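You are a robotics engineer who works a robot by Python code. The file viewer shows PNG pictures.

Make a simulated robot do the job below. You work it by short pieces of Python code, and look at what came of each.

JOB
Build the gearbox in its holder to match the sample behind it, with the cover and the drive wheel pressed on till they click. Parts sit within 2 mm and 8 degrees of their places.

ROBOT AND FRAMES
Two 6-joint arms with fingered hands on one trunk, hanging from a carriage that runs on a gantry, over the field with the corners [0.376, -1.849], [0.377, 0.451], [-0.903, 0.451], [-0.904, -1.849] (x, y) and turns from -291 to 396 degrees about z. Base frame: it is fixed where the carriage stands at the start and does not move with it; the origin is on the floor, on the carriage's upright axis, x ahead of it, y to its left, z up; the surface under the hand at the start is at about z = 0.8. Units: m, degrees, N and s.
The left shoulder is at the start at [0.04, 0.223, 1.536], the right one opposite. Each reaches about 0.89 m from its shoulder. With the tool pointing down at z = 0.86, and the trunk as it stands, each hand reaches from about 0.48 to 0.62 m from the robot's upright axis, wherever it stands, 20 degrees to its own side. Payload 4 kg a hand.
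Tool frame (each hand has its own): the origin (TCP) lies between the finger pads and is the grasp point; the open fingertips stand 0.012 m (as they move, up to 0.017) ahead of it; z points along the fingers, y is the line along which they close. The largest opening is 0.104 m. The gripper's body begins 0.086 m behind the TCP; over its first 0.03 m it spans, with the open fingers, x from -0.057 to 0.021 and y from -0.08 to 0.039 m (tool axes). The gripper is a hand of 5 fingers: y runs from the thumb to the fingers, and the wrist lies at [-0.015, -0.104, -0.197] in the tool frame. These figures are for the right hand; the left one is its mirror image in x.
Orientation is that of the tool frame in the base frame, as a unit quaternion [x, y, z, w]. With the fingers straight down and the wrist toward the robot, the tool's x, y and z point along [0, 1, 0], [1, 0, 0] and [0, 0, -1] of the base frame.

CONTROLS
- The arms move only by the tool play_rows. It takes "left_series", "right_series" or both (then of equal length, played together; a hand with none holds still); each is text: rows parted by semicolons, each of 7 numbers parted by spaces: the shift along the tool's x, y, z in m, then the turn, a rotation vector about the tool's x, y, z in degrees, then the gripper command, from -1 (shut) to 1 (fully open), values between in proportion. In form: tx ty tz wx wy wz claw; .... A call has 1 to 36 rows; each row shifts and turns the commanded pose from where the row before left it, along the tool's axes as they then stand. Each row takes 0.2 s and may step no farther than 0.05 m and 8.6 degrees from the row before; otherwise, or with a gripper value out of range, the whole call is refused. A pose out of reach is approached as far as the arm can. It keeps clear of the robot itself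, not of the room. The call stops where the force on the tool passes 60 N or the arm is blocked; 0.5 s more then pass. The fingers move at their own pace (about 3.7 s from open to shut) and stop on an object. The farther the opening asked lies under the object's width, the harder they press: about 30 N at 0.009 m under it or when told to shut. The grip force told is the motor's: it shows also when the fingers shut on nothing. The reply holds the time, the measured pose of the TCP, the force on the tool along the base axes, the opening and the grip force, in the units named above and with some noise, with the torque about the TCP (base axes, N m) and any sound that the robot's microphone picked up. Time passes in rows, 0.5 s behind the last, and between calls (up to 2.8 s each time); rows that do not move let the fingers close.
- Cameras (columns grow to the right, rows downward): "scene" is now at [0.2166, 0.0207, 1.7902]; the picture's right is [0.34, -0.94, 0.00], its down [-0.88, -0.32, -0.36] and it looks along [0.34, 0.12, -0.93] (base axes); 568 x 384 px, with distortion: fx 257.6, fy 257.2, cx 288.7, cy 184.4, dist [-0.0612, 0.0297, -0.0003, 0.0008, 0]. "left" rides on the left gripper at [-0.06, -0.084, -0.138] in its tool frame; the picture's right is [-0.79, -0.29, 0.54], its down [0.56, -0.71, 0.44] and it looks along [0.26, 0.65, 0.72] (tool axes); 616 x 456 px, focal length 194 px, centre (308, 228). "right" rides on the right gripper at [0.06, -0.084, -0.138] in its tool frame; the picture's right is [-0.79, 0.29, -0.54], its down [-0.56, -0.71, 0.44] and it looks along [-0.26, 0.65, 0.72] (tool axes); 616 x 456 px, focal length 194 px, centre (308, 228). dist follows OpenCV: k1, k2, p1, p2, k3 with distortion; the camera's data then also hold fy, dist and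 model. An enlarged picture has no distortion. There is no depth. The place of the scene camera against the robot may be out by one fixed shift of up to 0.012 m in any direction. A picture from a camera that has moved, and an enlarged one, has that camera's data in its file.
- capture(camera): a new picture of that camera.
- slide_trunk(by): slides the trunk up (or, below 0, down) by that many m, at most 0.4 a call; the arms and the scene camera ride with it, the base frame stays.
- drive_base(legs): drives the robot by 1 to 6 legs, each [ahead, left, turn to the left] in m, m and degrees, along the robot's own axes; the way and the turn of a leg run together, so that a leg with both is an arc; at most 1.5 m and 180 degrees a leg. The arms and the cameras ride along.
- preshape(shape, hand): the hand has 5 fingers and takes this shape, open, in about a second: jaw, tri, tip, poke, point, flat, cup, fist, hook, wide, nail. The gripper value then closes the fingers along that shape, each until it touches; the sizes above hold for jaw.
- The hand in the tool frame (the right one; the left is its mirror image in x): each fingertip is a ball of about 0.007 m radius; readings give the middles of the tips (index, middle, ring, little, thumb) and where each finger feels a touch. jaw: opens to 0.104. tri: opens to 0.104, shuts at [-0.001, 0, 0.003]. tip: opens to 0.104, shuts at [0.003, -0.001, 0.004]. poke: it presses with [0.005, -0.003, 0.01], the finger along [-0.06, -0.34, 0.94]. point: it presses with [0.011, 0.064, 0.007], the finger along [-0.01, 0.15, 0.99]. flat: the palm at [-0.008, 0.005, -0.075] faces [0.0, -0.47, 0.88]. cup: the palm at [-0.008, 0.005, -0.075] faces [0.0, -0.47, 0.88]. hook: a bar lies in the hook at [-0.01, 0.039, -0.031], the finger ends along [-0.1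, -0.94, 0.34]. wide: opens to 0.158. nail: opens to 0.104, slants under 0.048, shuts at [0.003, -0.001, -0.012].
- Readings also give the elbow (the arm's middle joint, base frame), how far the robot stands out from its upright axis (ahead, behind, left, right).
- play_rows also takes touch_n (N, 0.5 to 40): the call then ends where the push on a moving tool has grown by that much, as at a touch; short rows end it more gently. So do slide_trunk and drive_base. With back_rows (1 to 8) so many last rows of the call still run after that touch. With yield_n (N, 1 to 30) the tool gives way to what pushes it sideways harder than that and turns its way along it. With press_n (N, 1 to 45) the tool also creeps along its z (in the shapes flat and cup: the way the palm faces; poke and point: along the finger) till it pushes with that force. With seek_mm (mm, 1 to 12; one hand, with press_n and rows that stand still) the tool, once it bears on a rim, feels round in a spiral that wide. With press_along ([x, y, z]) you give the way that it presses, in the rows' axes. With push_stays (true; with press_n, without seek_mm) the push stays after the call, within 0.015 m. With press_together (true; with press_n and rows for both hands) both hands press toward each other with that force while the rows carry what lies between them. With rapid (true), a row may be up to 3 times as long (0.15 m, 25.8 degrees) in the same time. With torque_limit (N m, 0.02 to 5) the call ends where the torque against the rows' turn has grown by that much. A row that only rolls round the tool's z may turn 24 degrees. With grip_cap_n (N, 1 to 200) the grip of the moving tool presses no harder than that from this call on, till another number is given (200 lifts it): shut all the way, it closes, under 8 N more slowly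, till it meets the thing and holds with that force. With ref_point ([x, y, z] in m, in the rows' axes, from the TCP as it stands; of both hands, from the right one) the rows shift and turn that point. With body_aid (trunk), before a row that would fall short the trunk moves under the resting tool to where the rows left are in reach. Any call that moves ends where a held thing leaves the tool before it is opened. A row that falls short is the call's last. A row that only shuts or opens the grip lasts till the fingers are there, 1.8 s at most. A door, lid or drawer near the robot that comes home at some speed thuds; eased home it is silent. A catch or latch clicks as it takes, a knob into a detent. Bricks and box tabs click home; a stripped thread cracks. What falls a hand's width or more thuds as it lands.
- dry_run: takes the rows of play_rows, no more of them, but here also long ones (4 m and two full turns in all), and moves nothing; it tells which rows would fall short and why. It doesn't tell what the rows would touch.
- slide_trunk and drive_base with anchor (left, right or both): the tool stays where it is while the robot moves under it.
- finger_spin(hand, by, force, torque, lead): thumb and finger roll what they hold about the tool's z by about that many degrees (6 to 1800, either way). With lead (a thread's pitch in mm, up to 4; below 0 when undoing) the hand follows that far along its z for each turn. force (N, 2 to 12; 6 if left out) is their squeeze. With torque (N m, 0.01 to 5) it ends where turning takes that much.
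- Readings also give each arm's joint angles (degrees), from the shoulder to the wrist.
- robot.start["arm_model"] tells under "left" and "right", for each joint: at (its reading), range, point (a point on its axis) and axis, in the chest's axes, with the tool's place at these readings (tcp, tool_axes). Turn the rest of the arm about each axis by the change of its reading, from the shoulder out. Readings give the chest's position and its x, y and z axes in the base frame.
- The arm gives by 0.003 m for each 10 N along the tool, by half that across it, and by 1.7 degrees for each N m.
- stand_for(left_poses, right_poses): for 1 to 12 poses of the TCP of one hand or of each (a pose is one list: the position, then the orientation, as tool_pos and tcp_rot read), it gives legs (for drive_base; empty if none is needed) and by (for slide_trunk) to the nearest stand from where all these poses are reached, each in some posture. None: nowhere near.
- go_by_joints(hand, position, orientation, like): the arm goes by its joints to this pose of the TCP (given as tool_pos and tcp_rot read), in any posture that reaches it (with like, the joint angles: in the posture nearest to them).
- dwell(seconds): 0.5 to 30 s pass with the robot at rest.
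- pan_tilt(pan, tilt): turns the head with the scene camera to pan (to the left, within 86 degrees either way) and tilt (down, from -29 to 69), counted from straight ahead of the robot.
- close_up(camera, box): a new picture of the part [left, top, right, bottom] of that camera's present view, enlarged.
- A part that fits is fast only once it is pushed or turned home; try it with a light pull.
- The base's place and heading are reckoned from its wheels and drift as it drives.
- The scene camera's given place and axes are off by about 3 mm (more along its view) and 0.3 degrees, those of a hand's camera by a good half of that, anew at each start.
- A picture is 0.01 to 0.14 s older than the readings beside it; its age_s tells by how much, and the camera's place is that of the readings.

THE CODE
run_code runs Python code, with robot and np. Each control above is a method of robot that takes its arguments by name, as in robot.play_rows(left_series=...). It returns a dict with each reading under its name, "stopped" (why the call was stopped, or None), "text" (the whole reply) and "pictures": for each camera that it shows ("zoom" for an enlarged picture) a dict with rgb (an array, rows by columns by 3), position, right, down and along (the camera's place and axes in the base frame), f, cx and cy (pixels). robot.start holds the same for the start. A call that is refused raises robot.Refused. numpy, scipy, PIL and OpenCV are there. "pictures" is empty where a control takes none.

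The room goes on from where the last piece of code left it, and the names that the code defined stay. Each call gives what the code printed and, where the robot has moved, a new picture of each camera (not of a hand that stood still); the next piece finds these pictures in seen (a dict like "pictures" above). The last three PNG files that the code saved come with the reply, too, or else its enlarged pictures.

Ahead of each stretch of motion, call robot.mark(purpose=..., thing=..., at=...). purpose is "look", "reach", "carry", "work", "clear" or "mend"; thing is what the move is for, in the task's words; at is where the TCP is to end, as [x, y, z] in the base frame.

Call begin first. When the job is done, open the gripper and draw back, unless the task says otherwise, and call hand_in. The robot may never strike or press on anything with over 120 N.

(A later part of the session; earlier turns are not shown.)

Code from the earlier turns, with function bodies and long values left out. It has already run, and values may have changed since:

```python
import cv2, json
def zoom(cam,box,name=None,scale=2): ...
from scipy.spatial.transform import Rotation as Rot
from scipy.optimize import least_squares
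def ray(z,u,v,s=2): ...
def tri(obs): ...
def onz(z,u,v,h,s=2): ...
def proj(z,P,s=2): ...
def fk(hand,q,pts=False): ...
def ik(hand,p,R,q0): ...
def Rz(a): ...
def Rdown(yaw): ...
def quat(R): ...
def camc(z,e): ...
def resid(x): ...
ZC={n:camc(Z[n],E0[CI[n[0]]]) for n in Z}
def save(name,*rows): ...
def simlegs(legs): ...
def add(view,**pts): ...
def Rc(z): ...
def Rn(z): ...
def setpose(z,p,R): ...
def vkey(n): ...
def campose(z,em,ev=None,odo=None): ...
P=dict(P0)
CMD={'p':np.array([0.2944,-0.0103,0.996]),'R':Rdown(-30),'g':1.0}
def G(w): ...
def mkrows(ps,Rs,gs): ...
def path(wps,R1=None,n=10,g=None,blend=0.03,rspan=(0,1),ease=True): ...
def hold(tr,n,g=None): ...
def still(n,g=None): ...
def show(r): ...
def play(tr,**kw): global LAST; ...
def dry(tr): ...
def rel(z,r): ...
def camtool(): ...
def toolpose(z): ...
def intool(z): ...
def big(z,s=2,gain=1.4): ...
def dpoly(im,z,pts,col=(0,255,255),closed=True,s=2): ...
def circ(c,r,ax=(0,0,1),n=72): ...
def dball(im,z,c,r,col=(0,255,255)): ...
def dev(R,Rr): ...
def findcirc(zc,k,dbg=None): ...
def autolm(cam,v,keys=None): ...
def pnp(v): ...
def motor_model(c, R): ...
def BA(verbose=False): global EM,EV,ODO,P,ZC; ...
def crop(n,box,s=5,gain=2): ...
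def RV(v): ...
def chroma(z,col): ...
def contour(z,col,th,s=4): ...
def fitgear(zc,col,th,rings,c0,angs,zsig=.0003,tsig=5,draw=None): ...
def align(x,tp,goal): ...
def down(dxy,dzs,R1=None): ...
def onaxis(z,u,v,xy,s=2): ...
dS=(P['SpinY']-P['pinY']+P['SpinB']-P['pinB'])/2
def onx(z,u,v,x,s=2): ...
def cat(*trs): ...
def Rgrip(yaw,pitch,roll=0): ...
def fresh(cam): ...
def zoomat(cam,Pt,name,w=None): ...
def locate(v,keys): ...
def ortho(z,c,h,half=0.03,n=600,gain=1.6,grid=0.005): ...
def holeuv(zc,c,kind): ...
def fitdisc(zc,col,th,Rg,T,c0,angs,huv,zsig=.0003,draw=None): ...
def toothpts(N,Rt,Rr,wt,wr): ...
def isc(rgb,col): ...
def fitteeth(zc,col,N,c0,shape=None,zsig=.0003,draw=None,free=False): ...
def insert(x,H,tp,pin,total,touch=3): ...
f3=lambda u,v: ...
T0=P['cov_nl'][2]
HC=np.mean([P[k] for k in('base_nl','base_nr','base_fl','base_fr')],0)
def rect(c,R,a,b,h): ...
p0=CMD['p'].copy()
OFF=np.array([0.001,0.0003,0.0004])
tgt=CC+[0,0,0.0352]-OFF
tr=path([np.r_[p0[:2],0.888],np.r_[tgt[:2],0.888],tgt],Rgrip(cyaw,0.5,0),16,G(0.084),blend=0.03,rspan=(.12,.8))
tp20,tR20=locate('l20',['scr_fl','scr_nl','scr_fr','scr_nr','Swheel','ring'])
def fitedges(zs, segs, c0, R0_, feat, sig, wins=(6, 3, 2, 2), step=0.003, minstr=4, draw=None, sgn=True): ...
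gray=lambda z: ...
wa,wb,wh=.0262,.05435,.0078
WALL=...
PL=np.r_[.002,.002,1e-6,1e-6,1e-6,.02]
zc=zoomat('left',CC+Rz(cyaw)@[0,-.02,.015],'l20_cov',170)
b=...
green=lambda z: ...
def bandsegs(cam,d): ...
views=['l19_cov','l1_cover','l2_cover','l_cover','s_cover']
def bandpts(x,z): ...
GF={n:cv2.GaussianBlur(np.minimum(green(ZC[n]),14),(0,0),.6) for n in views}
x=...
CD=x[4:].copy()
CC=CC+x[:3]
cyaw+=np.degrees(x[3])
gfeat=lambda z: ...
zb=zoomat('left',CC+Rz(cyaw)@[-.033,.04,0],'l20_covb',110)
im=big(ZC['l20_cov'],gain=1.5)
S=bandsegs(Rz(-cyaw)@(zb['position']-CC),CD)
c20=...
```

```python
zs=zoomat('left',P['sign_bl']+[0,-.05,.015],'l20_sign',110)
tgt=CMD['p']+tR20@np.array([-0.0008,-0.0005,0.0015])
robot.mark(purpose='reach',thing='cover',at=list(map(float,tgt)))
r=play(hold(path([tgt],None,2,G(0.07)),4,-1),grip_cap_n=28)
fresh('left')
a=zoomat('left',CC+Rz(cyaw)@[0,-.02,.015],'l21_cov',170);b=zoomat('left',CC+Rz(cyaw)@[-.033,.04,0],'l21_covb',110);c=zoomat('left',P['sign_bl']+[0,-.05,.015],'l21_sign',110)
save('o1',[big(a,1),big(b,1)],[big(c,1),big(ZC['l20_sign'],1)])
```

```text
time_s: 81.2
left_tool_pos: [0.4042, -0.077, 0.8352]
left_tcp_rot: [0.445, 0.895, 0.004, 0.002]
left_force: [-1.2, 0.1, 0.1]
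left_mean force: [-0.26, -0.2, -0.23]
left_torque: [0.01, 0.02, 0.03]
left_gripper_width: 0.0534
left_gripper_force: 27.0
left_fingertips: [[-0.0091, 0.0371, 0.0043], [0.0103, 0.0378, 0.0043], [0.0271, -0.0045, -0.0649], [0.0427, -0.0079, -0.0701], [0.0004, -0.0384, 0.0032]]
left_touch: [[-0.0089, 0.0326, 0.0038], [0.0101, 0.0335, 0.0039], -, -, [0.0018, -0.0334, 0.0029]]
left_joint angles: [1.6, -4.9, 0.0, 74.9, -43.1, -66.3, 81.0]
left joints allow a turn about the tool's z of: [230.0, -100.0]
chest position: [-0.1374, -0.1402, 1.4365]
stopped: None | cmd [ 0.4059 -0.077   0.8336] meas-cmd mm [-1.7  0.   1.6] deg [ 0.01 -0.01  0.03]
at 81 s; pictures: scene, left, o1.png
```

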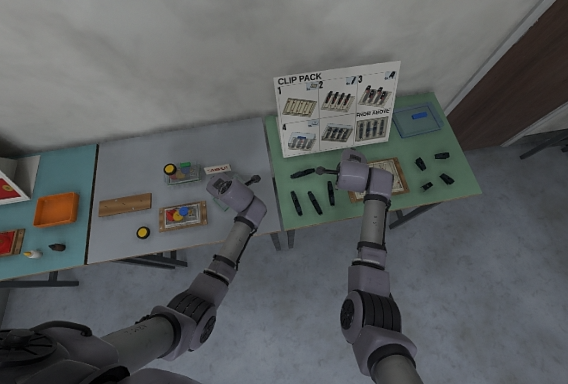

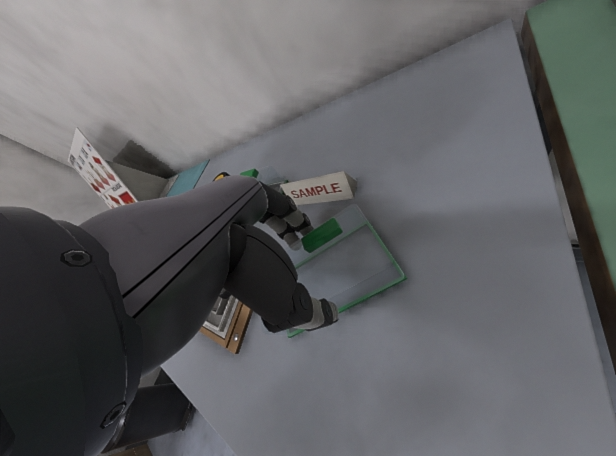

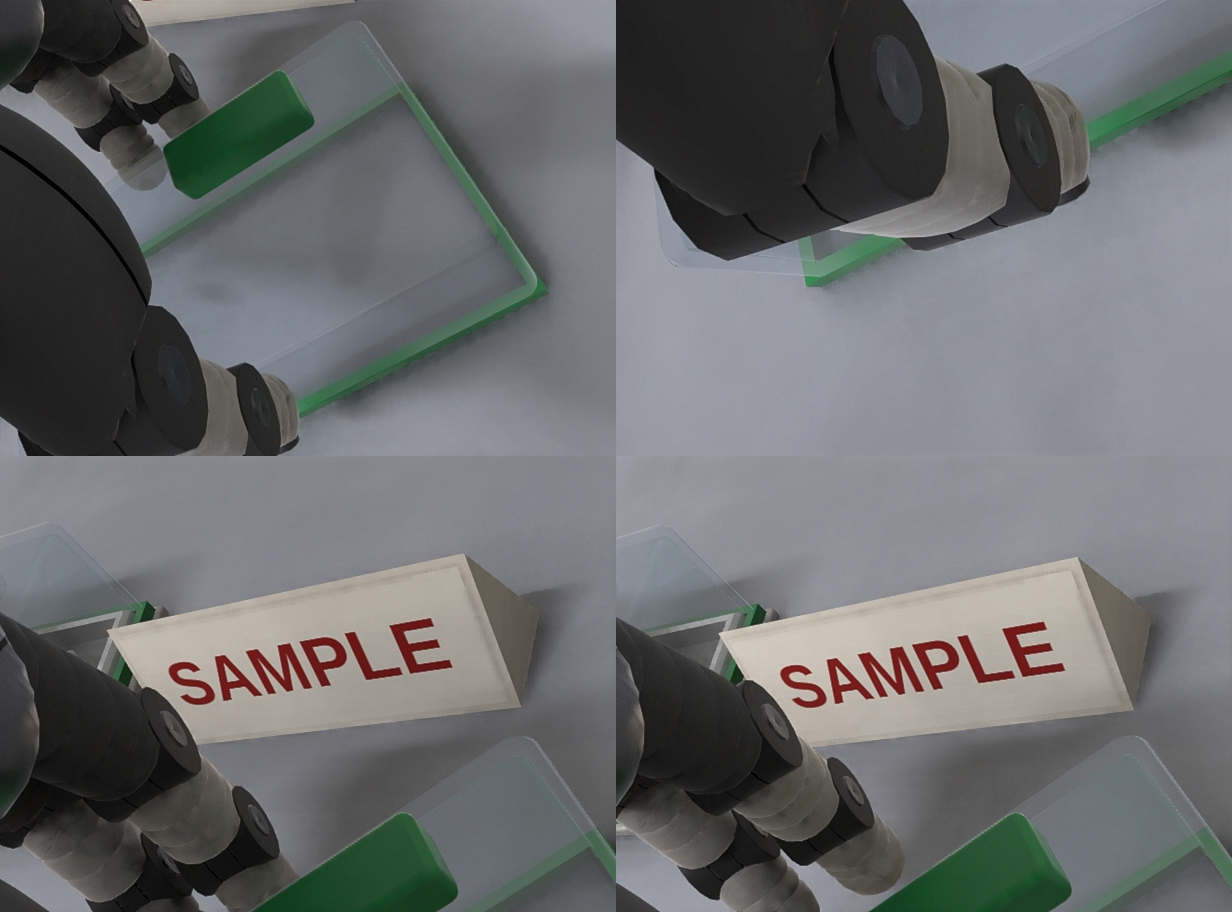

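```python
for k,o in(('sign_tr',[('l2_cover',397,167),('s2_cover',854,131),('l_cover',232,108)]),('sign_br',[('l2_cover',463,338),('s2_cover',878,211),('l_cover',250,270),('l1_cover',349,326)])):
    P[k],e=tri([(ZC[n],u,v) for n,u,v in o]);print(k,P[k],e)
add('l21_sign',sign_tl=(216,346),sign_tr=(930,196),sign_br=(1040,502))
tp21,tR21=locate('l21',['scr_nr','scr_nl'])
def bandsegs2(cam,d):
    S=bandsegs(cam,d)
    for A,B,I in S:
        ax=int(abs(I[1])>.5);A[1-ax]=-.0295 if ax else -.0575;B[1-ax]=-A[1-ax]
    return S
def vis(S):
    out=[]
    for A,B,I in S:
        A,B=A.copy(),B.copy()
        if abs(I[1])>.5 and A[1]>0: B[0]=-.014;out.append((A,B,I))
        elif abs(I[0])>.5 and A[0]>0: B[1]=.025;out.append((A,B,I))
        elif abs(I[0])>.5: out+=[(A,np.r_[B[0],-.006,B[2]],I),(np.r_[A[0],.044,A[2]],B,I)]
        else: out.append((A,B,I))
    return out
SB=vis(bandsegs2(Rz(-cyaw)@(ZC['l21_cov']['position']-CC),CD))
im=big(ZC['l21_cov'],gain=1.5)
c21,R21=fitedges([ZC['l21_cov'],ZC['l21_covb']],SB,CC,Rz(cyaw),green,np.r_[.002,.002,.0001,.0005,.0005,.03],wins=(5,3,1.5,1.5),minstr=1.5,step=.002,draw=im)
fitedges([ZC['l21_cov'],ZC['l21_covb']],SB,c21,R21,green,np.r_[.002,.002,.002,.03,.03,.03],wins=(2,1.5,1.5),minstr=1.5,step=.002)
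cov_t,cov_R=tR21.T@(c21-tp21),tR21.T@R21;print('cover in tool',cov_t)
# the green block's outline as extra edges
z=ZC['l21_cov'];g=cv2.resize(cv2.GaussianBlur(green(z),(0,0),.6),None,fx=4,fy=4,interpolation=cv2.INTER_CUBIC);g[:,1300:]=0;g[810:]=0
C=(max(cv2.findContours((g>40).astype('u1'),cv2.RETR_EXTERNAL,cv2.CHAIN_APPROX_NONE)[0],key=cv2.contourArea)[:,0]+.5)/4
near=lambda u,v:C[np.argmin(np.linalg.norm(C-[u,v],axis=1))]
SK=[]
for a_,b_,h in(((175,139),(268,77),.047),((292,83),(310,112),.040),((305,132),(203,194),.040),((166,155),(174,180),.047)):
    A,B=[R21.T@(onz(z,*near(*q),T0+h,1)-c21) for q in(a_,b_)];I=R21.T@(onz(z,240,135,T0+h,1)-c21)-(A+B)/2;SK.append((A,B,I/np.linalg.norm(I)))
SIG6=np.r_[.002,.002,.001,.03,.03,.03]
cref,Rref=fitedges([ZC['l21_cov'],ZC['l21_covb']],SB+SK,c21,R21,green,SIG6,wins=(2,1.5,1.5),minstr=1.5,step=.002,draw=im)
save('o1',[im[100:870,250:1150]])
```

```text
sign_tr [ 0.5126 -0.0843  0.8336] [0.2, 0.2, 0.1]
sign_br [ 0.5004 -0.0837  0.7999] [0.3, 0.1, 0.2, 0.2]
l21 scr_nr [-1.3  0.1] r3.58
pnp l21 [ 1.03 -0.47  0.28] [ 0.   -0.06 -0.05] res [-0. -1. -2.  3.  2. -1. -0.  0.]
tool [ 0.407  -0.0762  0.8352] off [1.13 0.86 1.58] [-0.06  0.09  0.  ]
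shift mm [ 0.35  0.49 -2.07] rot [ 1.21 -1.47 -1.06] sd [0.06 0.06 0.18] [0.16 0.1  0.04] n [183, 26] med 0.19
shift mm [ 0.43  0.31 -1.23] rot [ 0.49 -0.82 -0.02] sd [0.04 0.04 0.12] [0.16 0.06 0.05] n [183, 26] med 0.2
cover in tool [0.0008 0.0002 0.0371]
shift mm [ 0.24  0.17 -0.67] rot [ 0.23 -0.45 -0.01] sd [0.03 0.02 0.08] [0.11 0.1  0.05] n [199, 25] med 0.2
at 81 s; pictures: o1.png
```

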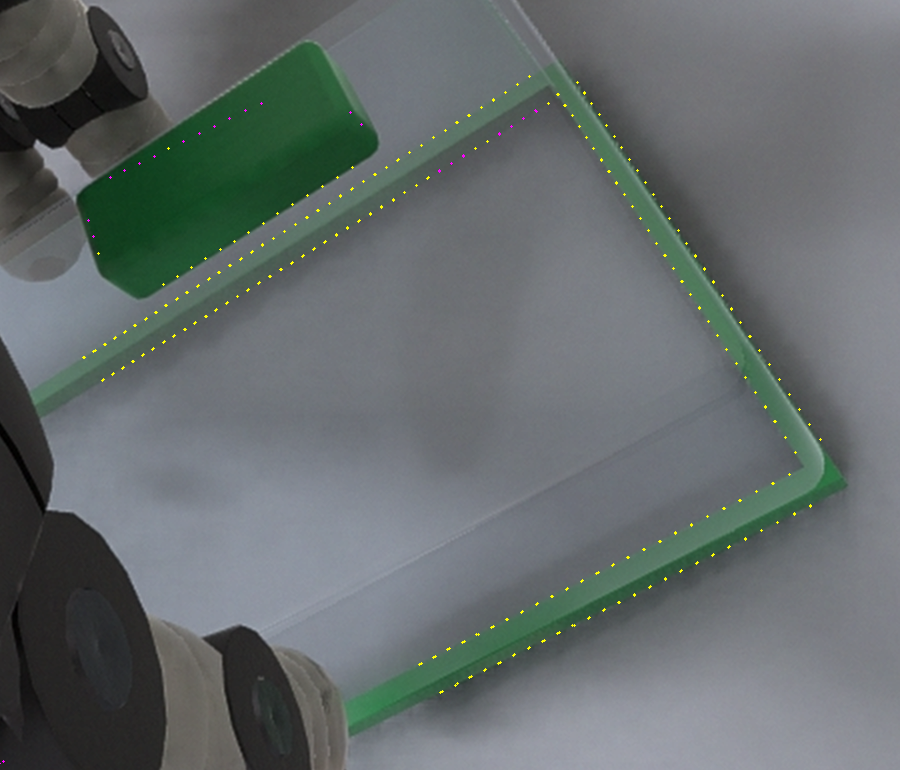

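```python
rob=lambda r:np.sign(r)*np.sqrt(np.log1p(r*r))
green=lambda z:(lambda a:2*a[...,1]-a[...,0]-a[...,2])(z['rgb'].astype('f4'))
def edgesearch(F,uv,nn,w,minstr):
    smp=lambda uv:cv2.remap(F,(uv[...,0]-.5).astype('f4'),(uv[...,1]-.5).astype('f4'),cv2.INTER_CUBIC,borderMode=cv2.BORDER_REPLICATE)
    ts=np.linspace(-w,w,41);pr=uv[:,None]+ts[None,:,None]*nn[:,None];g=smp(pr+.5*nn[:,None])-smp(pr-.5*nn[:,None]);j=g.argmax(1);H,W=F.shape
    return pr[np.arange(len(uv)),j],nn,(j>0)&(j<40)&(g.max(1)>minstr)&(uv[:,0]>2)&(uv[:,1]>2)&(uv[:,0]<W-2)&(uv[:,1]<H-2)
def segpts(segs,step):
    o=[(np.array(A)+(np.array(B)-A)*t,(np.array(B)-A)/np.linalg.norm(np.array(B)-A),I) for A,B,I in segs for k in[max(2,int(np.linalg.norm(np.array(B)-A)/step))] for t in (np.arange(k)+.5)/k]
    return [np.array(v,float) for v in zip(*o)]
def segproj(z,c,R,pts,dirs,ins):
    uv=proj(z,c+pts@R.T,1);tg=proj(z,c+(pts+1e-4*dirs)@R.T,1)-uv;o=proj(z,c+(pts+1e-4*ins)@R.T,1)-uv
    nn=np.c_[tg[:,1],-tg[:,0]];nn*=np.sign((nn*o).sum(1))[:,None];return uv,nn/np.linalg.norm(nn,axis=1)[:,None]
def fitedges(zs,segs,c0,R0_,feat,sig,wins=(6,3,2,2),step=.002,minstr=2,draw=None):
    sp=segpts(segs,step);F=[cv2.GaussianBlur(feat(z).astype('f4'),(0,0),.6) for z in zs]
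    model=lambda x,z:segproj(z,c0+x[:3],Rot.from_rotvec(x[3:6]).as_matrix()@R0_,*sp);x=np.zeros(7)
    for w in wins:
        M=[edgesearch(f_,*model(x,z),w,minstr) for z,f_ in zip(zs,F)]
        s=least_squares(lambda y:np.r_[rob(np.concatenate([(((model(y,z)[0]-e)*nn).sum(1)[ok]+y[6])/(.2*w) for z,(e,nn,ok) in zip(zs,M)]))*.4,y[:6]/sig,y[6]/.3],x,x_scale=[1e-3]*3+[.02]*3+[1],max_nfev=20);x=s.x
    sd=np.sqrt(np.diag(np.linalg.pinv(s.jac.T@s.jac)))
    print('shift mm',np.round(x[:3]*1000,2),'rot',np.round(np.degrees(x[3:6]),2),'sd',np.round(sd[:3]*1000,2),np.round(np.degrees(sd[3:6]),2),'n',[int(m[2].sum()) for m in M],'med',round(float(np.median(abs(s.fun[:-7]))/.4*.2*w),2),'bias',round(x[6],2))
    if draw is not None:
        for (u,v),o in zip(model(x,zs[0])[0]*2,M[0][2]): cv2.circle(draw,(int(u),int(v)),1,(255,255,0) if o else (255,0,255),-1)
    return c0+x[:3],Rot.from_rotvec(x[3:6]).as_matrix()@R0_
add('l20_sign',sign_tl=(206,354),sign_tr=(922,202),sign_br=(1034,508));tp20,tR20=pnp('l20')
views=['l19_cov','l1_cover','l2_cover','l_cover','s_cover','l20_cov','l20_covb','l9_ring','l14_ring','l4_ring']
GF={n:cv2.GaussianBlur(green(ZC[n]),(0,0),.6) for n in views}
def bm(x,n):
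    z=ZC[n];c=CC+x[:3]+(x[9:12] if n[:3]=='l20' else 0);R=Rz(cyaw+np.degrees(x[3]));S=bandsegs2(Rz(-cyaw)@(z['position']-CC),x[4:8])
    return segproj(z,c,R,*segpts(vis(S) if n[:3]=='l20' else S,.00401))
x=np.r_[0,0,0,0,.0331,.0611,.0026,.003,0,0,0,0]
for w in(4,2,1.5):
    M={n:edgesearch(GF[n],*bm(x,n),w,2) for n in views}
    s=least_squares(lambda y:np.r_[rob(np.concatenate([(((bm(y,n)[0]-M[n][0])*M[n][1]).sum(1)[M[n][2]]+y[8]*1000)/(.2*w) for n in views]))*.4,y[9:]/.0005],x,x_scale=1e-3,max_nfev=12);x=s.x
    print(np.round(x*1000,2),len(s.fun),np.median(abs(s.fun))/.4*.2*w)
```

```text
pnp l20 [ 1.09 -2.17  0.02] [-0.03 -0.06 -0.06] res [ 0. -0. -1.  1.  5. -1. -1.  0.]
tool [ 0.4072 -0.0748  0.8363] off [1.29 2.21 2.69] [-0.02  0.08 -0.04]
[-0.06  0.01 -0.13  0.2  33.25 61.25  2.82  3.97  0.18 -0.02 -0.16  0.05] 1047 0.24616705830407756
[-0.07  0.02 -0.11  0.21 33.26 61.25  2.84  3.96  0.2  -0.   -0.17  0.01] 1072 0.20320485784362843
[-0.06  0.01 -0.11  0.29 33.27 61.26  2.86  3.94  0.21 -0.   -0.17  0.03] 1067 0.1926149916829086
at 81 s; pictures: none, as the robot has not moved
```

```python
CD=x[4:8].copy();CC=CC+x[:3];cyaw+=np.degrees(x[3])
SB=vis(bandsegs2(Rz(-cyaw)@(ZC['l21_cov']['position']-CC),CD));zz=[ZC['l21_cov'],ZC['l21_covb']]
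SIG6=np.r_[.002,.002,.001,.03,.03,.03]
print('l20 free');fitedges([ZC['l20_cov'],ZC['l20_covb']],SB,CC,Rz(cyaw),green,SIG6,wins=(4,2,1.5))
z=ZC['l20_cov'];SK=[]
for a_,b_,h in(((330,273),(520,143),.047),((566,165),(606,219),.040),((595,253),(395,384),.040),((313,305),(330,358),.047)):
    A,B=[Rz(-cyaw)@(onz(z,*q,CC[2]+h)-CC) for q in(a_,b_)];I=Rz(-cyaw)@(onz(z,460,262,CC[2]+h)-CC)-(A+B)/2;I/=np.linalg.norm(I)
    e,nn,ok=edgesearch(GF['l20_cov'],*segproj(z,CC,Rz(cyaw),*segpts([(A,B,I)],.001)),4,2)
    Q=np.array([Rz(-cyaw)@(onz(z,*q,CC[2]+h,1)-CC-[0,-.00017,0]) for q in e[ok]]);m=Q.mean(0);d=np.linalg.svd(Q-m)[2][0];SK.append((m+d*((A-m)@d),m+d*((B-m)@d),I))
print('l20 with block');fitedges([ZC['l20_cov'],ZC['l20_covb']],SB+SK,CC,Rz(cyaw),green,SIG6,wins=(4,2,1.5))
im=big(ZC['l21_cov'],gain=1.5)
print('l21');c21,R21=fitedges(zz,SB+SK,CC,Rz(cyaw),green,SIG6,wins=(6,4,2,1.5),draw=im)
cov_t,cov_R=tR21.T@(c21-tp21),tR21.T@R21;print('cover in tool',cov_t)
save('o1',[im[100:870,250:1150]])
```

```text
l20 free
shift mm [ 0.05 -0.11 -0.15] rot [ 0.32 -0.08  0.06] sd [0.07 0.08 0.21] [0.29 0.1  0.09] n [187, 22] med 0.23 bias 0.21
l20 with block
shift mm [ 0.03 -0.14 -0.04] rot [ 0.13 -0.05 -0.  ] sd [0.04 0.04 0.09] [0.11 0.08 0.06] n [224, 22] med 0.21 bias 0.24
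l21
shift mm [-0.41 -0.17  0.31] rot [ 0.17 -0.18 -1.09] sd [0.05 0.04 0.12] [0.11 0.1  0.05] n [226, 28] med 0.2 bias 0.03
cover in tool [ 0.0008 -0.0008  0.0348]
at 81 s; pictures: o1.png
```

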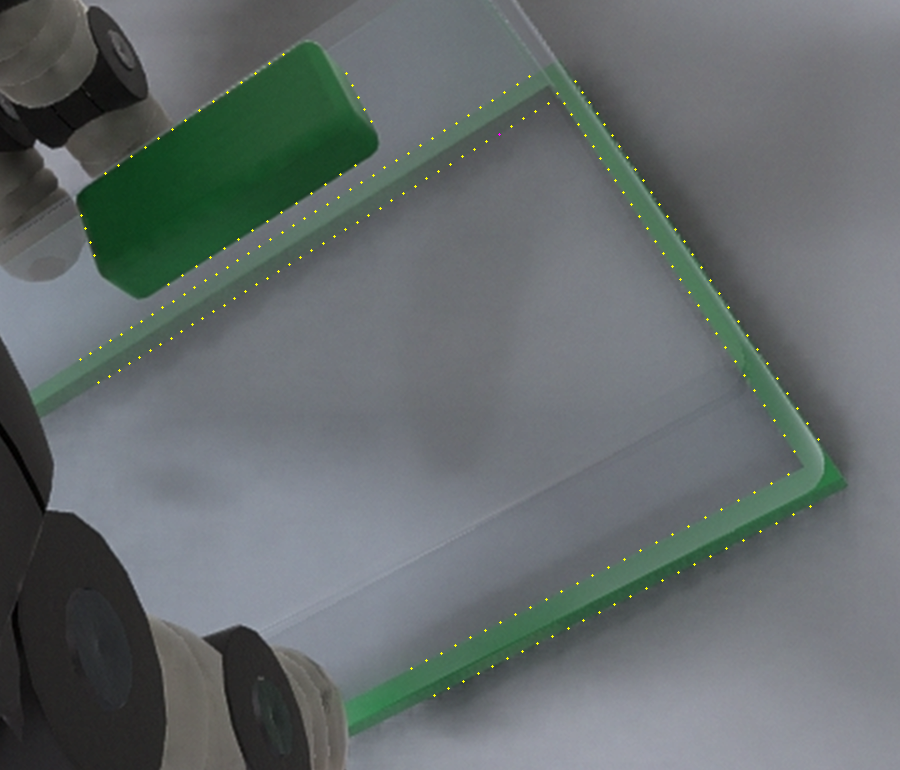

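```python
HG=HC+[0.0002,-0.0002,0]
R1=RV([0.1,0.15,0])@cov_R.T;OFF=np.array([0.0009,0.0004,0.0002])
p0=CMD['p'].copy();tgt=np.r_[HG[:2],0.833]-cov_R.T@cov_t-OFF
robot.mark(purpose='carry',thing='cover',at=list(map(float,tgt-[0,0,0.024])))
tr=path([np.r_[p0[:2],0.922],np.r_[tgt[:2],0.922],tgt],R1,18,-1,blend=0.03,rspan=(0.12,0.75))
for p_,R_ in list(zip(*tr[:2]))[4:16]: print(np.round(p_+R_@cov_t,3),end=' ')
dry(tr);r=play(tr)
tp22,tR22=locate('l22',['scr_fl','scr_nl','scr_fr','scr_nr','wheel','Swheel'])
def coverfit(v,tp,tR):
    c0,R0_=tp+tR@cov_t,tR@cov_R
    a=zoomat('left',c0+R0_@[0,-.02,.015],v+'_cov',170);b=zoomat('left',c0+R0_@[-.033,.04,0],v+'_covb',110);im=big(a,gain=1.5)
    c,R=fitedges([a,b],SB+SK,c0,R0_,green,SIG6,wins=(6,4,2,1.5),draw=im);print('cover - goal mm',np.round((c-HG)*1000,2),'rot',dev(R,np.eye(3)))
    return c,R,im
c22,R22,im=coverfit('l22',tp22,tR22)
fitedges([ZC['l22_cov'],ZC['l22_covb']],WALL,HC,np.eye(3),gray,PL,wins=(3,2,1.5),minstr=3,draw=im)
save('o1',[im])
```

```text
[ 0.405 -0.076  0.864] [ 0.402 -0.068  0.881] [ 0.396 -0.048  0.887] [ 0.39  -0.026  0.887] [ 0.383 -0.003  0.887] [0.376 0.019 0.887] [0.37  0.041 0.887] [0.363 0.063 0.887] [0.357 0.082 0.886] [0.353 0.098 0.878] [0.351 0.102 0.863] [0.351 0.103 0.849] every row is in reach
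left fingertips at the last pose, as now bent (base frame): [[0.389, 0.094, 0.864], [0.389, 0.113, 0.864], [0.346, 0.129, 0.933], [0.343, 0.145, 0.938], [0.314, 0.102, 0.865]]
time_s: 85.2
left_tool_pos: [0.3519, 0.101, 0.8679]
left_tcp_rot: [0.7, 0.714, 0.002, 0.0]
left_force: [0.1, 0.5, -0.3]
left_torque: [0.01, -0.01, 0.02]
left_gripper_width: 0.0528
left_gripper_force: 27.7
left_fingertips: [[-0.0092, 0.0364, 0.0041], [0.0103, 0.0378, 0.0043], [0.0268, -0.0042, -0.0665], [0.0432, -0.0067, -0.0704], [0.0004, -0.0384, 0.0032]]
left_touch: [[-0.0092, 0.032, 0.0043], [0.0101, 0.0334, 0.0047], -, -, [0.0015, -0.0334, 0.0026]]
left_joint angles: [-31.7, 27.2, 0.0, 104.1, -7.7, -44.9, 55.6]
left joints allow a turn about the tool's z of: [170.0, -120.0]
chest position: [-0.1373, -0.1401, 1.4365]
stopped: None | cmd [0.3522 0.1018 0.8676] meas-cmd mm [-0.3 -0.8  0.3] deg [ 0.08 -0.16  0.04]
l22 scr_nl [-1.5 -0.6] r3.58; scr_fr [-1.6 -0.6] r3.57; scr_nr [-1.6 -0.5] r3.57; wheel [-1.3 -0.4] r14.88
pnp l22 [ 1.33  0.47 -0.09] [-0.   -0.08  0.06] res [-1. -1. -0.  0. -0. -0.  1.  0.]
tool [0.3523 0.1021 0.8689] off [0.15 0.29 1.23] [ 0.21 -0.3  -0.02]
shift mm [-0.07  0.35 -0.06] rot [ 0.15 -0.02 -0.29] sd [0.05 0.04 0.12] [0.13 0.08 0.06] n [226, 28] med 0.2 bias 0.18
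cover - goal mm [-0.73  0.44 25.35] rot [ 0.46 -0.17 -0.31]
shift mm [ 0.98 -0.49 -0.  ] rot [-0.    0.   -0.03] sd [0.11 0.08 0.  ] [0.   0.   0.08] n [59, 2] med 0.07 bias -0.02
at 85 s; pictures: scene, left, o1.png
```

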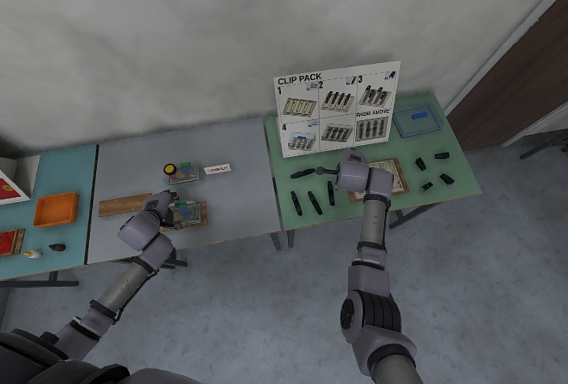

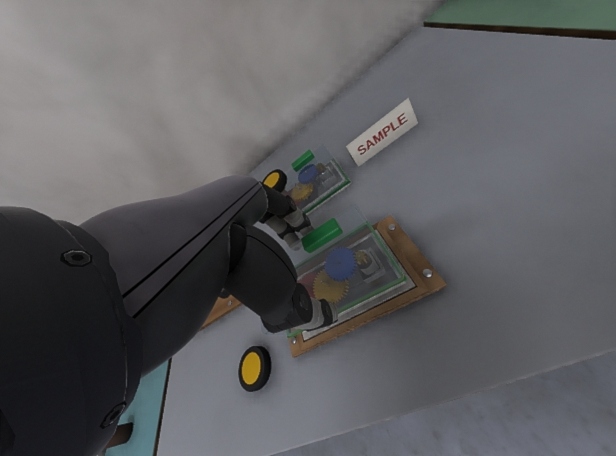

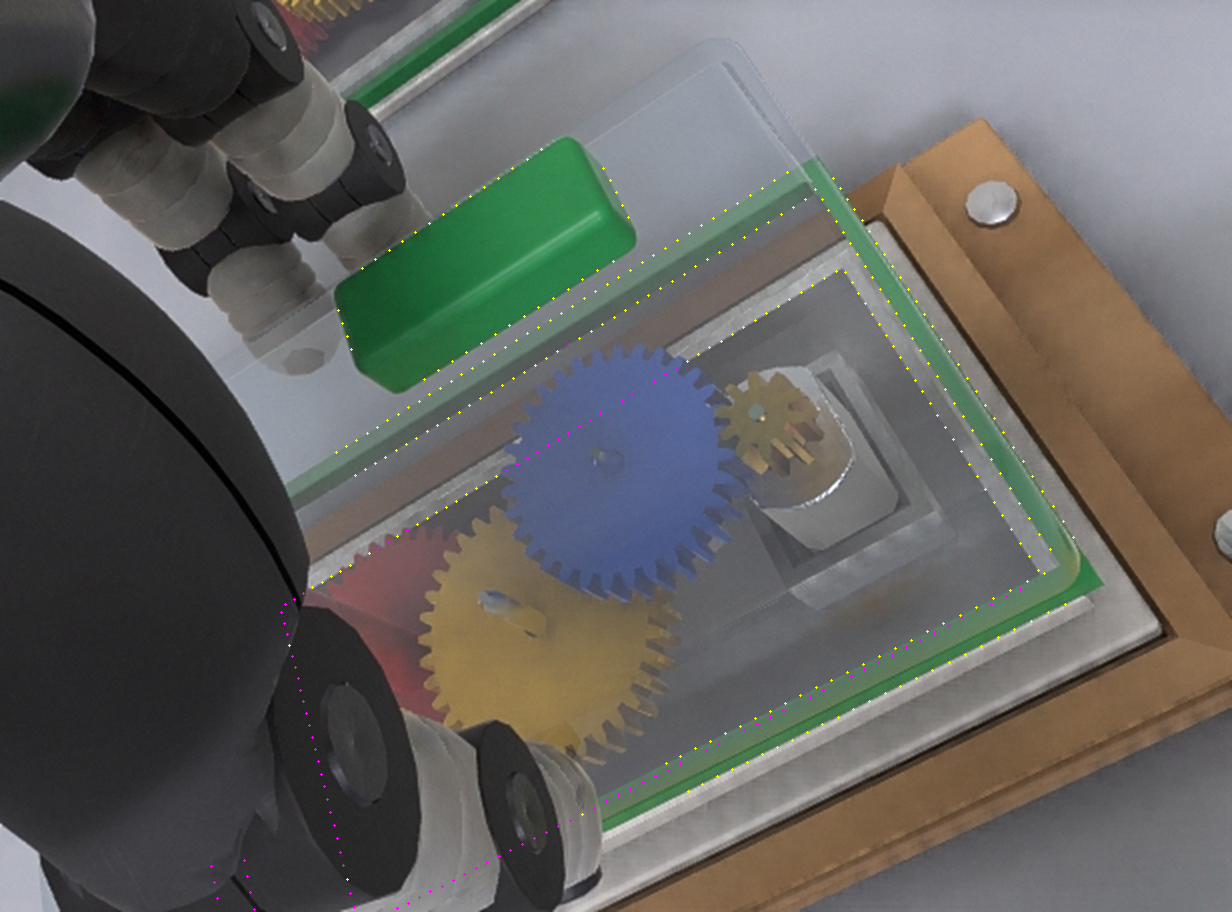

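```python
HG=HC+[0.0003,-0.0003,0]
Q=RV([0.12,-0.05,0])@R22.T
t0=CMD['p']+(np.r_[HG[:2],c22[2]-0.002]-Q@(c22-tp22))-tp22;R1=Q@CMD['R']
dz=np.cumsum([1.5,1.5,2.5,3,3,2.5,1.5,1.5,1.5,1.5,1.5,1,1,1])/1000
tr=cat(path([t0],R1,2,-1),([t0+[-0.0003*d/dz[-1],0,-d] for d in dz],[R1]*len(dz),[-1]*len(dz)))
robot.mark(purpose='carry',thing='cover',at=list(map(float,tr[0][-1])))
r=play(tr,touch_n=5)
tp23,tR23=locate('l23',['scr_nl','scr_fr','scr_nr','wheel','Swheel'])
c23,R23,im=coverfit('l23',tp23,tR23);save('o1',[cv2.resize(im,None,fx=.75,fy=.75)])
```

```text
time_s: 89.0
left_tool_pos: [0.3514, 0.1015, 0.8445]
left_tcp_rot: [0.699, 0.716, -0.001, 0.003]
left_force: [-2.0, 0.5, 1.4]
left_torque: [0.0, -0.03, -0.05]
left_gripper_width: 0.0529
left_gripper_force: 28.0
left_fingertips: [[-0.0092, 0.0364, 0.0041], [0.0103, 0.0378, 0.0043], [0.0268, -0.0042, -0.0665], [0.0432, -0.0067, -0.0704], [0.0004, -0.0384, 0.0032]]
left_touch: [[-0.0091, 0.0322, 0.0043], [0.0099, 0.032, 0.0043], -, -, [0.0011, -0.034, 0.0026]]
left_joint angles: [-29.5, 24.7, 0.0, 98.8, -8.8, -41.1, 54.7]
left joints allow a turn about the tool's z of: [180.0, -130.0]
chest position: [-0.1374, -0.1401, 1.4364]
heard: snap
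stopped in row 16 (left hand): the force on the tool changed by as much as was asked; the commanded pose now lies on the row's line, as far along as the tool got
stopped: stopped in row 16 (left hand): the force on the tool changed by as much as was asked; the commanded pose now lies on the row's line, as far along as the tool got | cmd [0.3528 0.1014 0.8412] meas-cmd mm [-1.4  0.1  3.3] deg [-0.07 -0.29 -0.04]
l23 scr_nl [0.4 0.5] r3.61; scr_fr [ 0.9 -0.2] r3.59; scr_nr [ 0.5 -0.2] r3.60; wheel [0.5 1. ] r14.93; Swheel [2.3 0.6] r14.89
pnp l23 [-0.15  0.15 -0.85] [-0.    0.04 -0.01] res [-1. -1.  0.  0.  0.  0.  0.  0. -0.  0.]
tool [0.3535 0.1021 0.8449] off [0.75 0.7  3.79] [-0.02 -0.32 -0.  ]
shift mm [-0.56  0.12  0.07] rot [ 0.18  0.03 -0.01] sd [0.05 0.03 0.14] [0.14 0.12 0.05] n [170, 27] med 0.18 bias 0.15
cover - goal mm [-0.18  0.04  1.53] rot [-0.08 -0.02  0.3 ]
at 89 s; pictures: scene, left, o1.png
```

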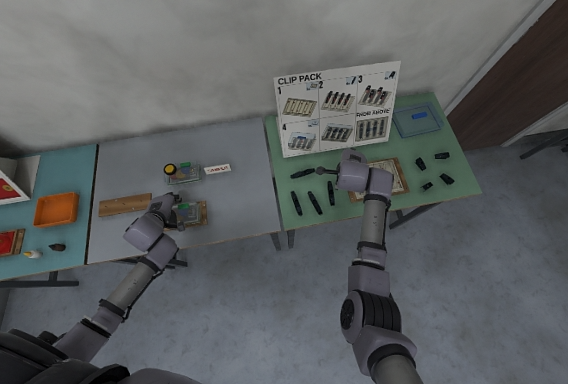

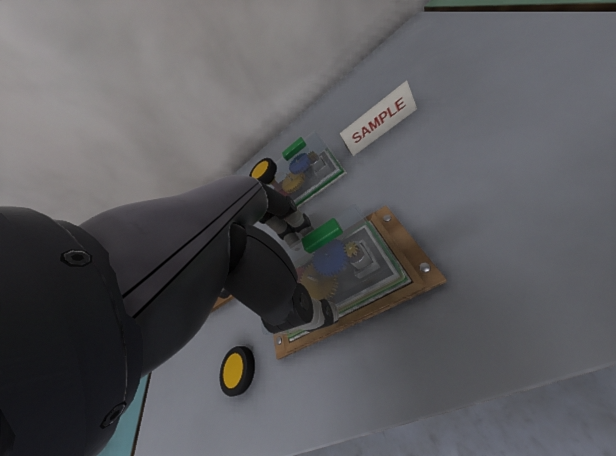

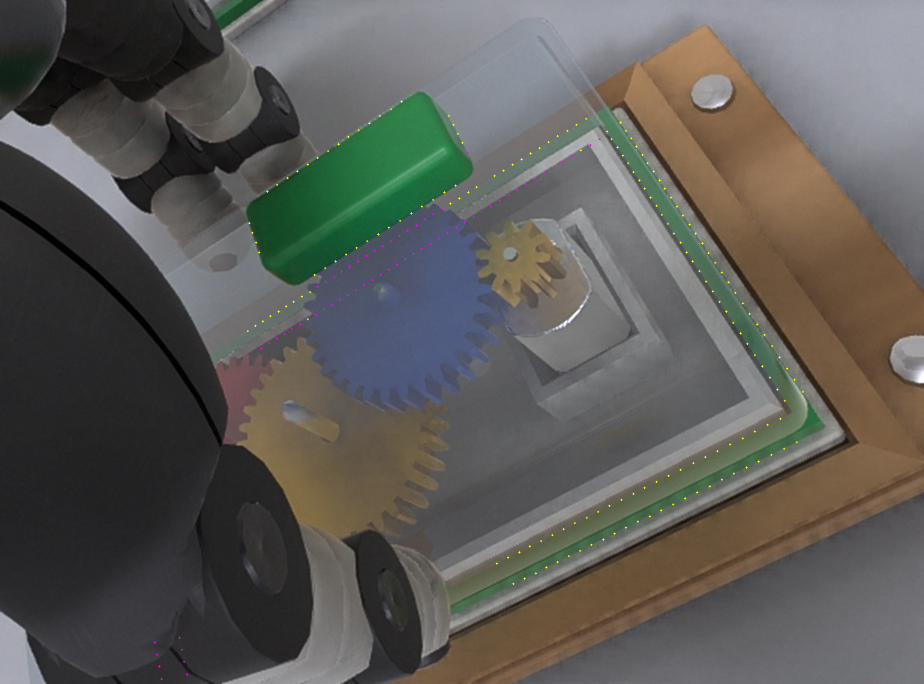

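```python
CMD['p']=np.r_[CMD['p'][:2],0.8436]
robot.mark(purpose='work',thing='cover',at=list(map(float,CMD['p'])))
r=play(still(6),press_n=18)
tp24,tR24=locate('l24',['scr_nl','scr_fr','scr_nr','wheel','Swheel'])
c24,R24,im=coverfit('l24',tp24,tR24);save('o1',[cv2.resize(im,None,fx=.5,fy=.5)])
```

```text
time_s: 90.4
left_tool_pos: [0.3555, 0.0998, 0.8442]
left_tcp_rot: [0.698, 0.716, 0.0, 0.004]
left_force: [-4.0, 0.4, 15.2]
left_mean force: [-4.03, 0.77, 15.31]
left_torque: [-0.02, 0.07, 0.07]
left_gripper_width: 0.0528
left_gripper_force: 27.9
left_fingertips: [[-0.0095, 0.0349, 0.0034], [0.0101, 0.0359, 0.003], [0.0268, -0.0042, -0.0665], [0.0432, -0.0067, -0.0704], [0.0019, -0.0393, 0.0032]]
left_touch: [[-0.0096, 0.0309, 0.0042], [0.0099, 0.0304, 0.0035], -, -, [0.0011, -0.0351, 0.0031]]
left_joint angles: [-29.2, 24.5, 0.0, 98.3, -8.9, -40.9, 54.5]
left joints allow a turn about the tool's z of: [190.0, -140.0]
chest position: [-0.1368, -0.1398, 1.4365]
stopped: None | cmd [0.3528 0.1014 0.8436] meas-cmd mm [ 2.7 -1.6  0.6] deg [-0.07 -0.45  0.05]
l24 scr_nl [-0.9 -0.6] r3.59; scr_fr [-1.  -0.5] r3.57; scr_nr [-1.  -0.4] r3.57; wheel [-0.6 -0.6] r14.83; Swheel [-1.2 -0.8] r14.72
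pnp l24 [0.79 0.34 0.05] [ 0.02 -0.04  0.06] res [-1. -1.  0.  0.  0. -0.  0.  1. -0.  0.]
tool [0.3549 0.1017 0.8437] off [2.11 0.32 0.08] [-0.04 -0.43  0.04]
shift mm [-1.73  0.46  0.93] rot [ 0.12  0.2  -0.25] sd [0.05 0.04 0.13] [0.15 0.1  0.06] n [172, 27] med 0.2 bias 0.07
cover - goal mm [ 0.08 -0.03  1.14] rot [-0.16  0.04  0.1 ]
at 90 s; pictures: scene, o1.png
```

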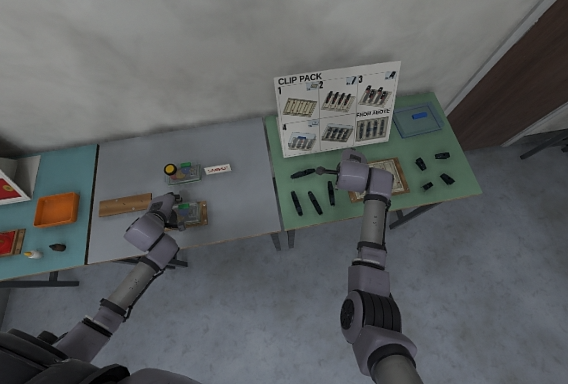

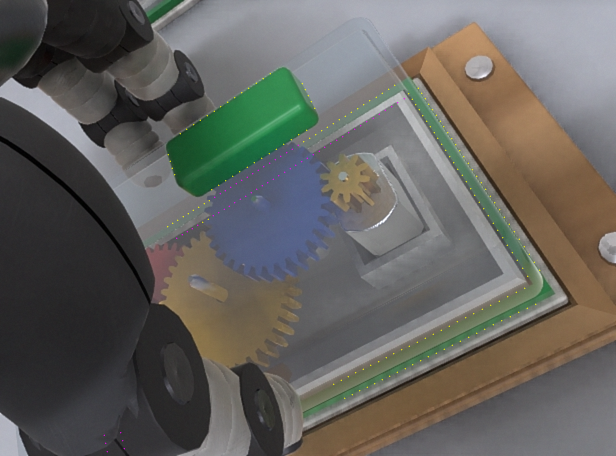

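```python
for n in('l2_sample','r_sample','l_sample'):
    S=[s_ for s_ in bandsegs(ZC[n]['position']-(HC+dS),CD) if max(abs(s_[0][:2]*s_[2][:2]))in(CD[0],CD[1])]
    print(n,end=' ');fitedges([ZC[n]],S+SK[:1]+SK[2:3],HC+dS+[0,0,.0011],np.eye(3),green,np.r_[.0001,.0001,.002,.002,.002,.002],wins=(5,3,1.5))
tr=path([CMD['p']+[-0.0004,0,0.003]],None,3,-1)
robot.mark(purpose='work',thing='cover',at=list(map(float,tr[0][-1])))
r=play(tr)
tp25,tR25=locate('l25',['scr_nl','scr_fr','scr_nr','wheel','Swheel'])
c25,R25,im=coverfit('l25',tp25,tR25)
save('o1',[crop(n,(300,120,600,400),2.2,1.5) for n in('l24_cov','l25_cov')])
```

```text
l2_sample shift mm [-0.03  0.14  0.22] rot [-0.03 -0.05  0.03] sd [0.1  0.07 0.09] [0.08 0.11 0.1 ] n [98] med 0.25 bias 0.16
r_sample shift mm [ 0.02  0.04 -0.16] rot [-0.03  0.   -0.08] sd [0.05 0.08 0.52] [0.11 0.11 0.05] n [126] med 0.2 bias 0.05
l_sample shift mm [-0.   -0.    0.04] rot [-0.01 -0.01  0.03] sd [0.09 0.07 0.14] [0.09 0.1  0.07] n [147] med 0.21 bias 0.12
time_s: 91.3
left_tool_pos: [0.3552, 0.0998, 0.8446]
left_tcp_rot: [0.698, 0.716, 0.0, 0.004]
left_force: [-0.9, 0.1, 9.8]
left_torque: [0.02, -0.01, 0.03]
left_gripper_width: 0.0528
left_gripper_force: 28.1
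left_fingertips: [[-0.0095, 0.0349, 0.0034], [0.0101, 0.0359, 0.003], [0.0268, -0.0042, -0.0665], [0.0432, -0.0067, -0.0704], [0.0017, -0.0387, 0.0027]]
left_touch: [[-0.0089, 0.0318, 0.0039], [0.0104, 0.0321, 0.0028], -, -, [0.0014, -0.0343, 0.0033]]
left_joint angles: [-29.4, 24.5, 0.0, 98.5, -9.0, -40.9, 54.7]
left joints allow a turn about the tool's z of: [190.0, -140.0]
chest position: [-0.1367, -0.14, 1.4364]
stopped: None | cmd [0.3524 0.1014 0.8466] meas-cmd mm [ 2.8 -1.6 -2. ] deg [-0.07 -0.45  0.05]
l25 scr_nl [-0.9 -0.6] r3.61; scr_fr [-0.9 -0.5] r3.57; scr_nr [-0.9 -0.5] r3.57; wheel [-0.6 -0.6] r14.83; Swheel [-1.2 -0.9] r14.69
pnp l25 [0.7  0.4  0.01] [ 0.01 -0.05  0.06] res [-0. -1.  0.  0.  0. -0.  0.  1. -0.  0.]
tool [0.3546 0.1017 0.8441] off [ 2.21  0.29 -2.5 ] [-0.05 -0.48  0.07]
shift mm [-1.49  0.47  0.67] rot [ 0.2   0.11 -0.28] sd [0.05 0.04 0.13] [0.13 0.11 0.05] n [174, 27] med 0.18 bias 0.12
cover - goal mm [ 0.05 -0.04  1.29] rot [-0.09 -0.1   0.1 ]
at 91 s; pictures: scene, o1.png
```

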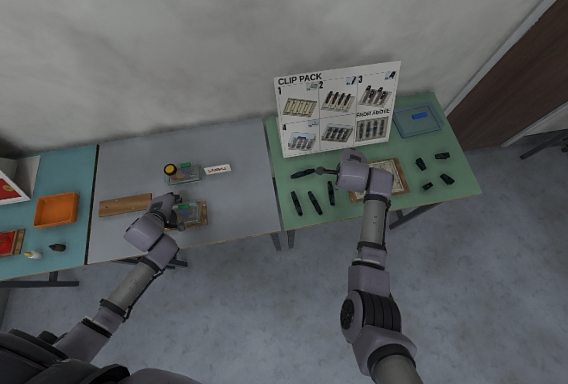

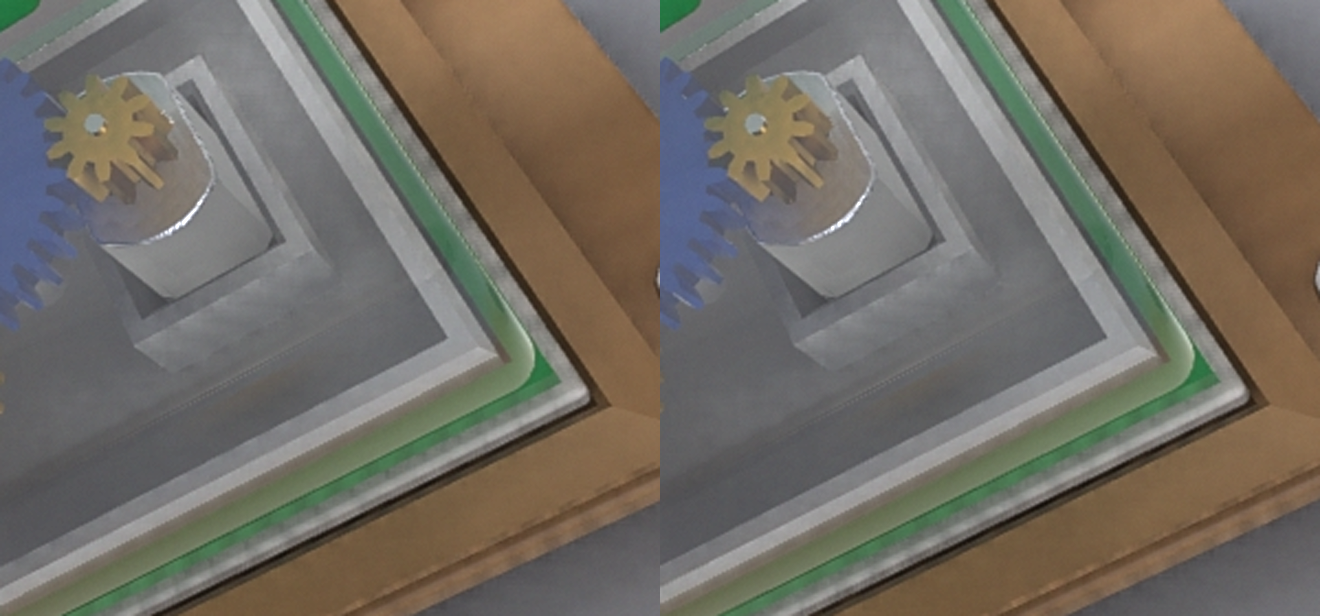

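```python
CMD['p']=np.r_[CMD['p'][:2],0.8398]
tr=path([CMD['p']+[0,0,0.0068]],None,4,-1)
r=play(tr)
tp26,tR26=locate('l26',['scr_nl','scr_fr','scr_nr','wheel','Swheel'])
c26,R26,im=coverfit('l26',tp26,tR26)
for n in('l24_cov','l26_cov'): fitedges([ZC[n]],WALL[:2],HC,np.eye(3),gray,PL,wins=(6,3,1.5),minstr=3)
save('o1',[crop(n,(300,120,600,400),2.2,1.5) for n in('l24_cov','l26_cov')])
```

```text
time_s: 92.5
left_tool_pos: [0.3528, 0.1026, 0.847]
left_tcp_rot: [0.697, 0.717, 0.0, 0.003]
left_force: [0.7, -0.1, -0.5]
left_torque: [0.02, -0.03, 0.02]
left_gripper_width: 0.0528
left_gripper_force: 28.4
left_fingertips: [[-0.0095, 0.0349, 0.0034], [0.01, 0.0355, 0.0041], [0.0268, -0.0042, -0.0665], [0.0432, -0.0067, -0.0704], [0.001, -0.0398, 0.0024]]
left_touch: [[-0.009, 0.031, 0.0035], [0.0099, 0.0313, 0.0038], -, -, [0.0006, -0.0341, 0.0033]]
left_joint angles: [-29.8, 25.1, 0.0, 99.2, -8.6, -41.5, 54.9]
left joints allow a turn about the tool's z of: [180.0, -130.0]
chest position: [-0.1371, -0.1403, 1.4364]
stopped: None | cmd [0.3524 0.1014 0.8466] meas-cmd mm [0.4 1.2 0.4] deg [ 0.01 -0.37  0.21]
l26 scr_nl [-0.9 -1.3] r3.59; scr_fr [-1.1 -0.1] r3.54; scr_nr [-0.8 -0. ] r3.55; wheel [-0.7 -1.9] r14.70; Swheel [-2.8 -1.2] r14.74
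pnp l26 [ 0.39 -0.04  1.23] [ 0.06 -0.    0.02] res [-1. -1.  0.  0.  1. -0. -0.  0. -1.  2.]
tool [0.3535 0.103  0.847 ] off [1.08 1.53 0.39] [-0.05 -0.25  0.12]
shift mm [-1.23  0.54  0.03] rot [ 0.47  0.18 -0.37] sd [0.05 0.04 0.13] [0.13 0.1  0.05] n [172, 26] med 0.17 bias 0.13
cover - goal mm [-0.97  1.27  3.54] rot [0.18 0.2  0.07]
shift mm [ 0.15 -0.42  0.  ] rot [-0.    0.    0.03] sd [0.09 0.08 0.  ] [0.   0.   0.09] n [54] med 0.06 bias 0.01
shift mm [-0.07  0.92  0.  ] rot [ 0.   -0.   -0.11] sd [0.09 0.08 0.  ] [0.   0.   0.09] n [55] med 0.07 bias -0.01
at 92 s; pictures: scene, o1.png
```

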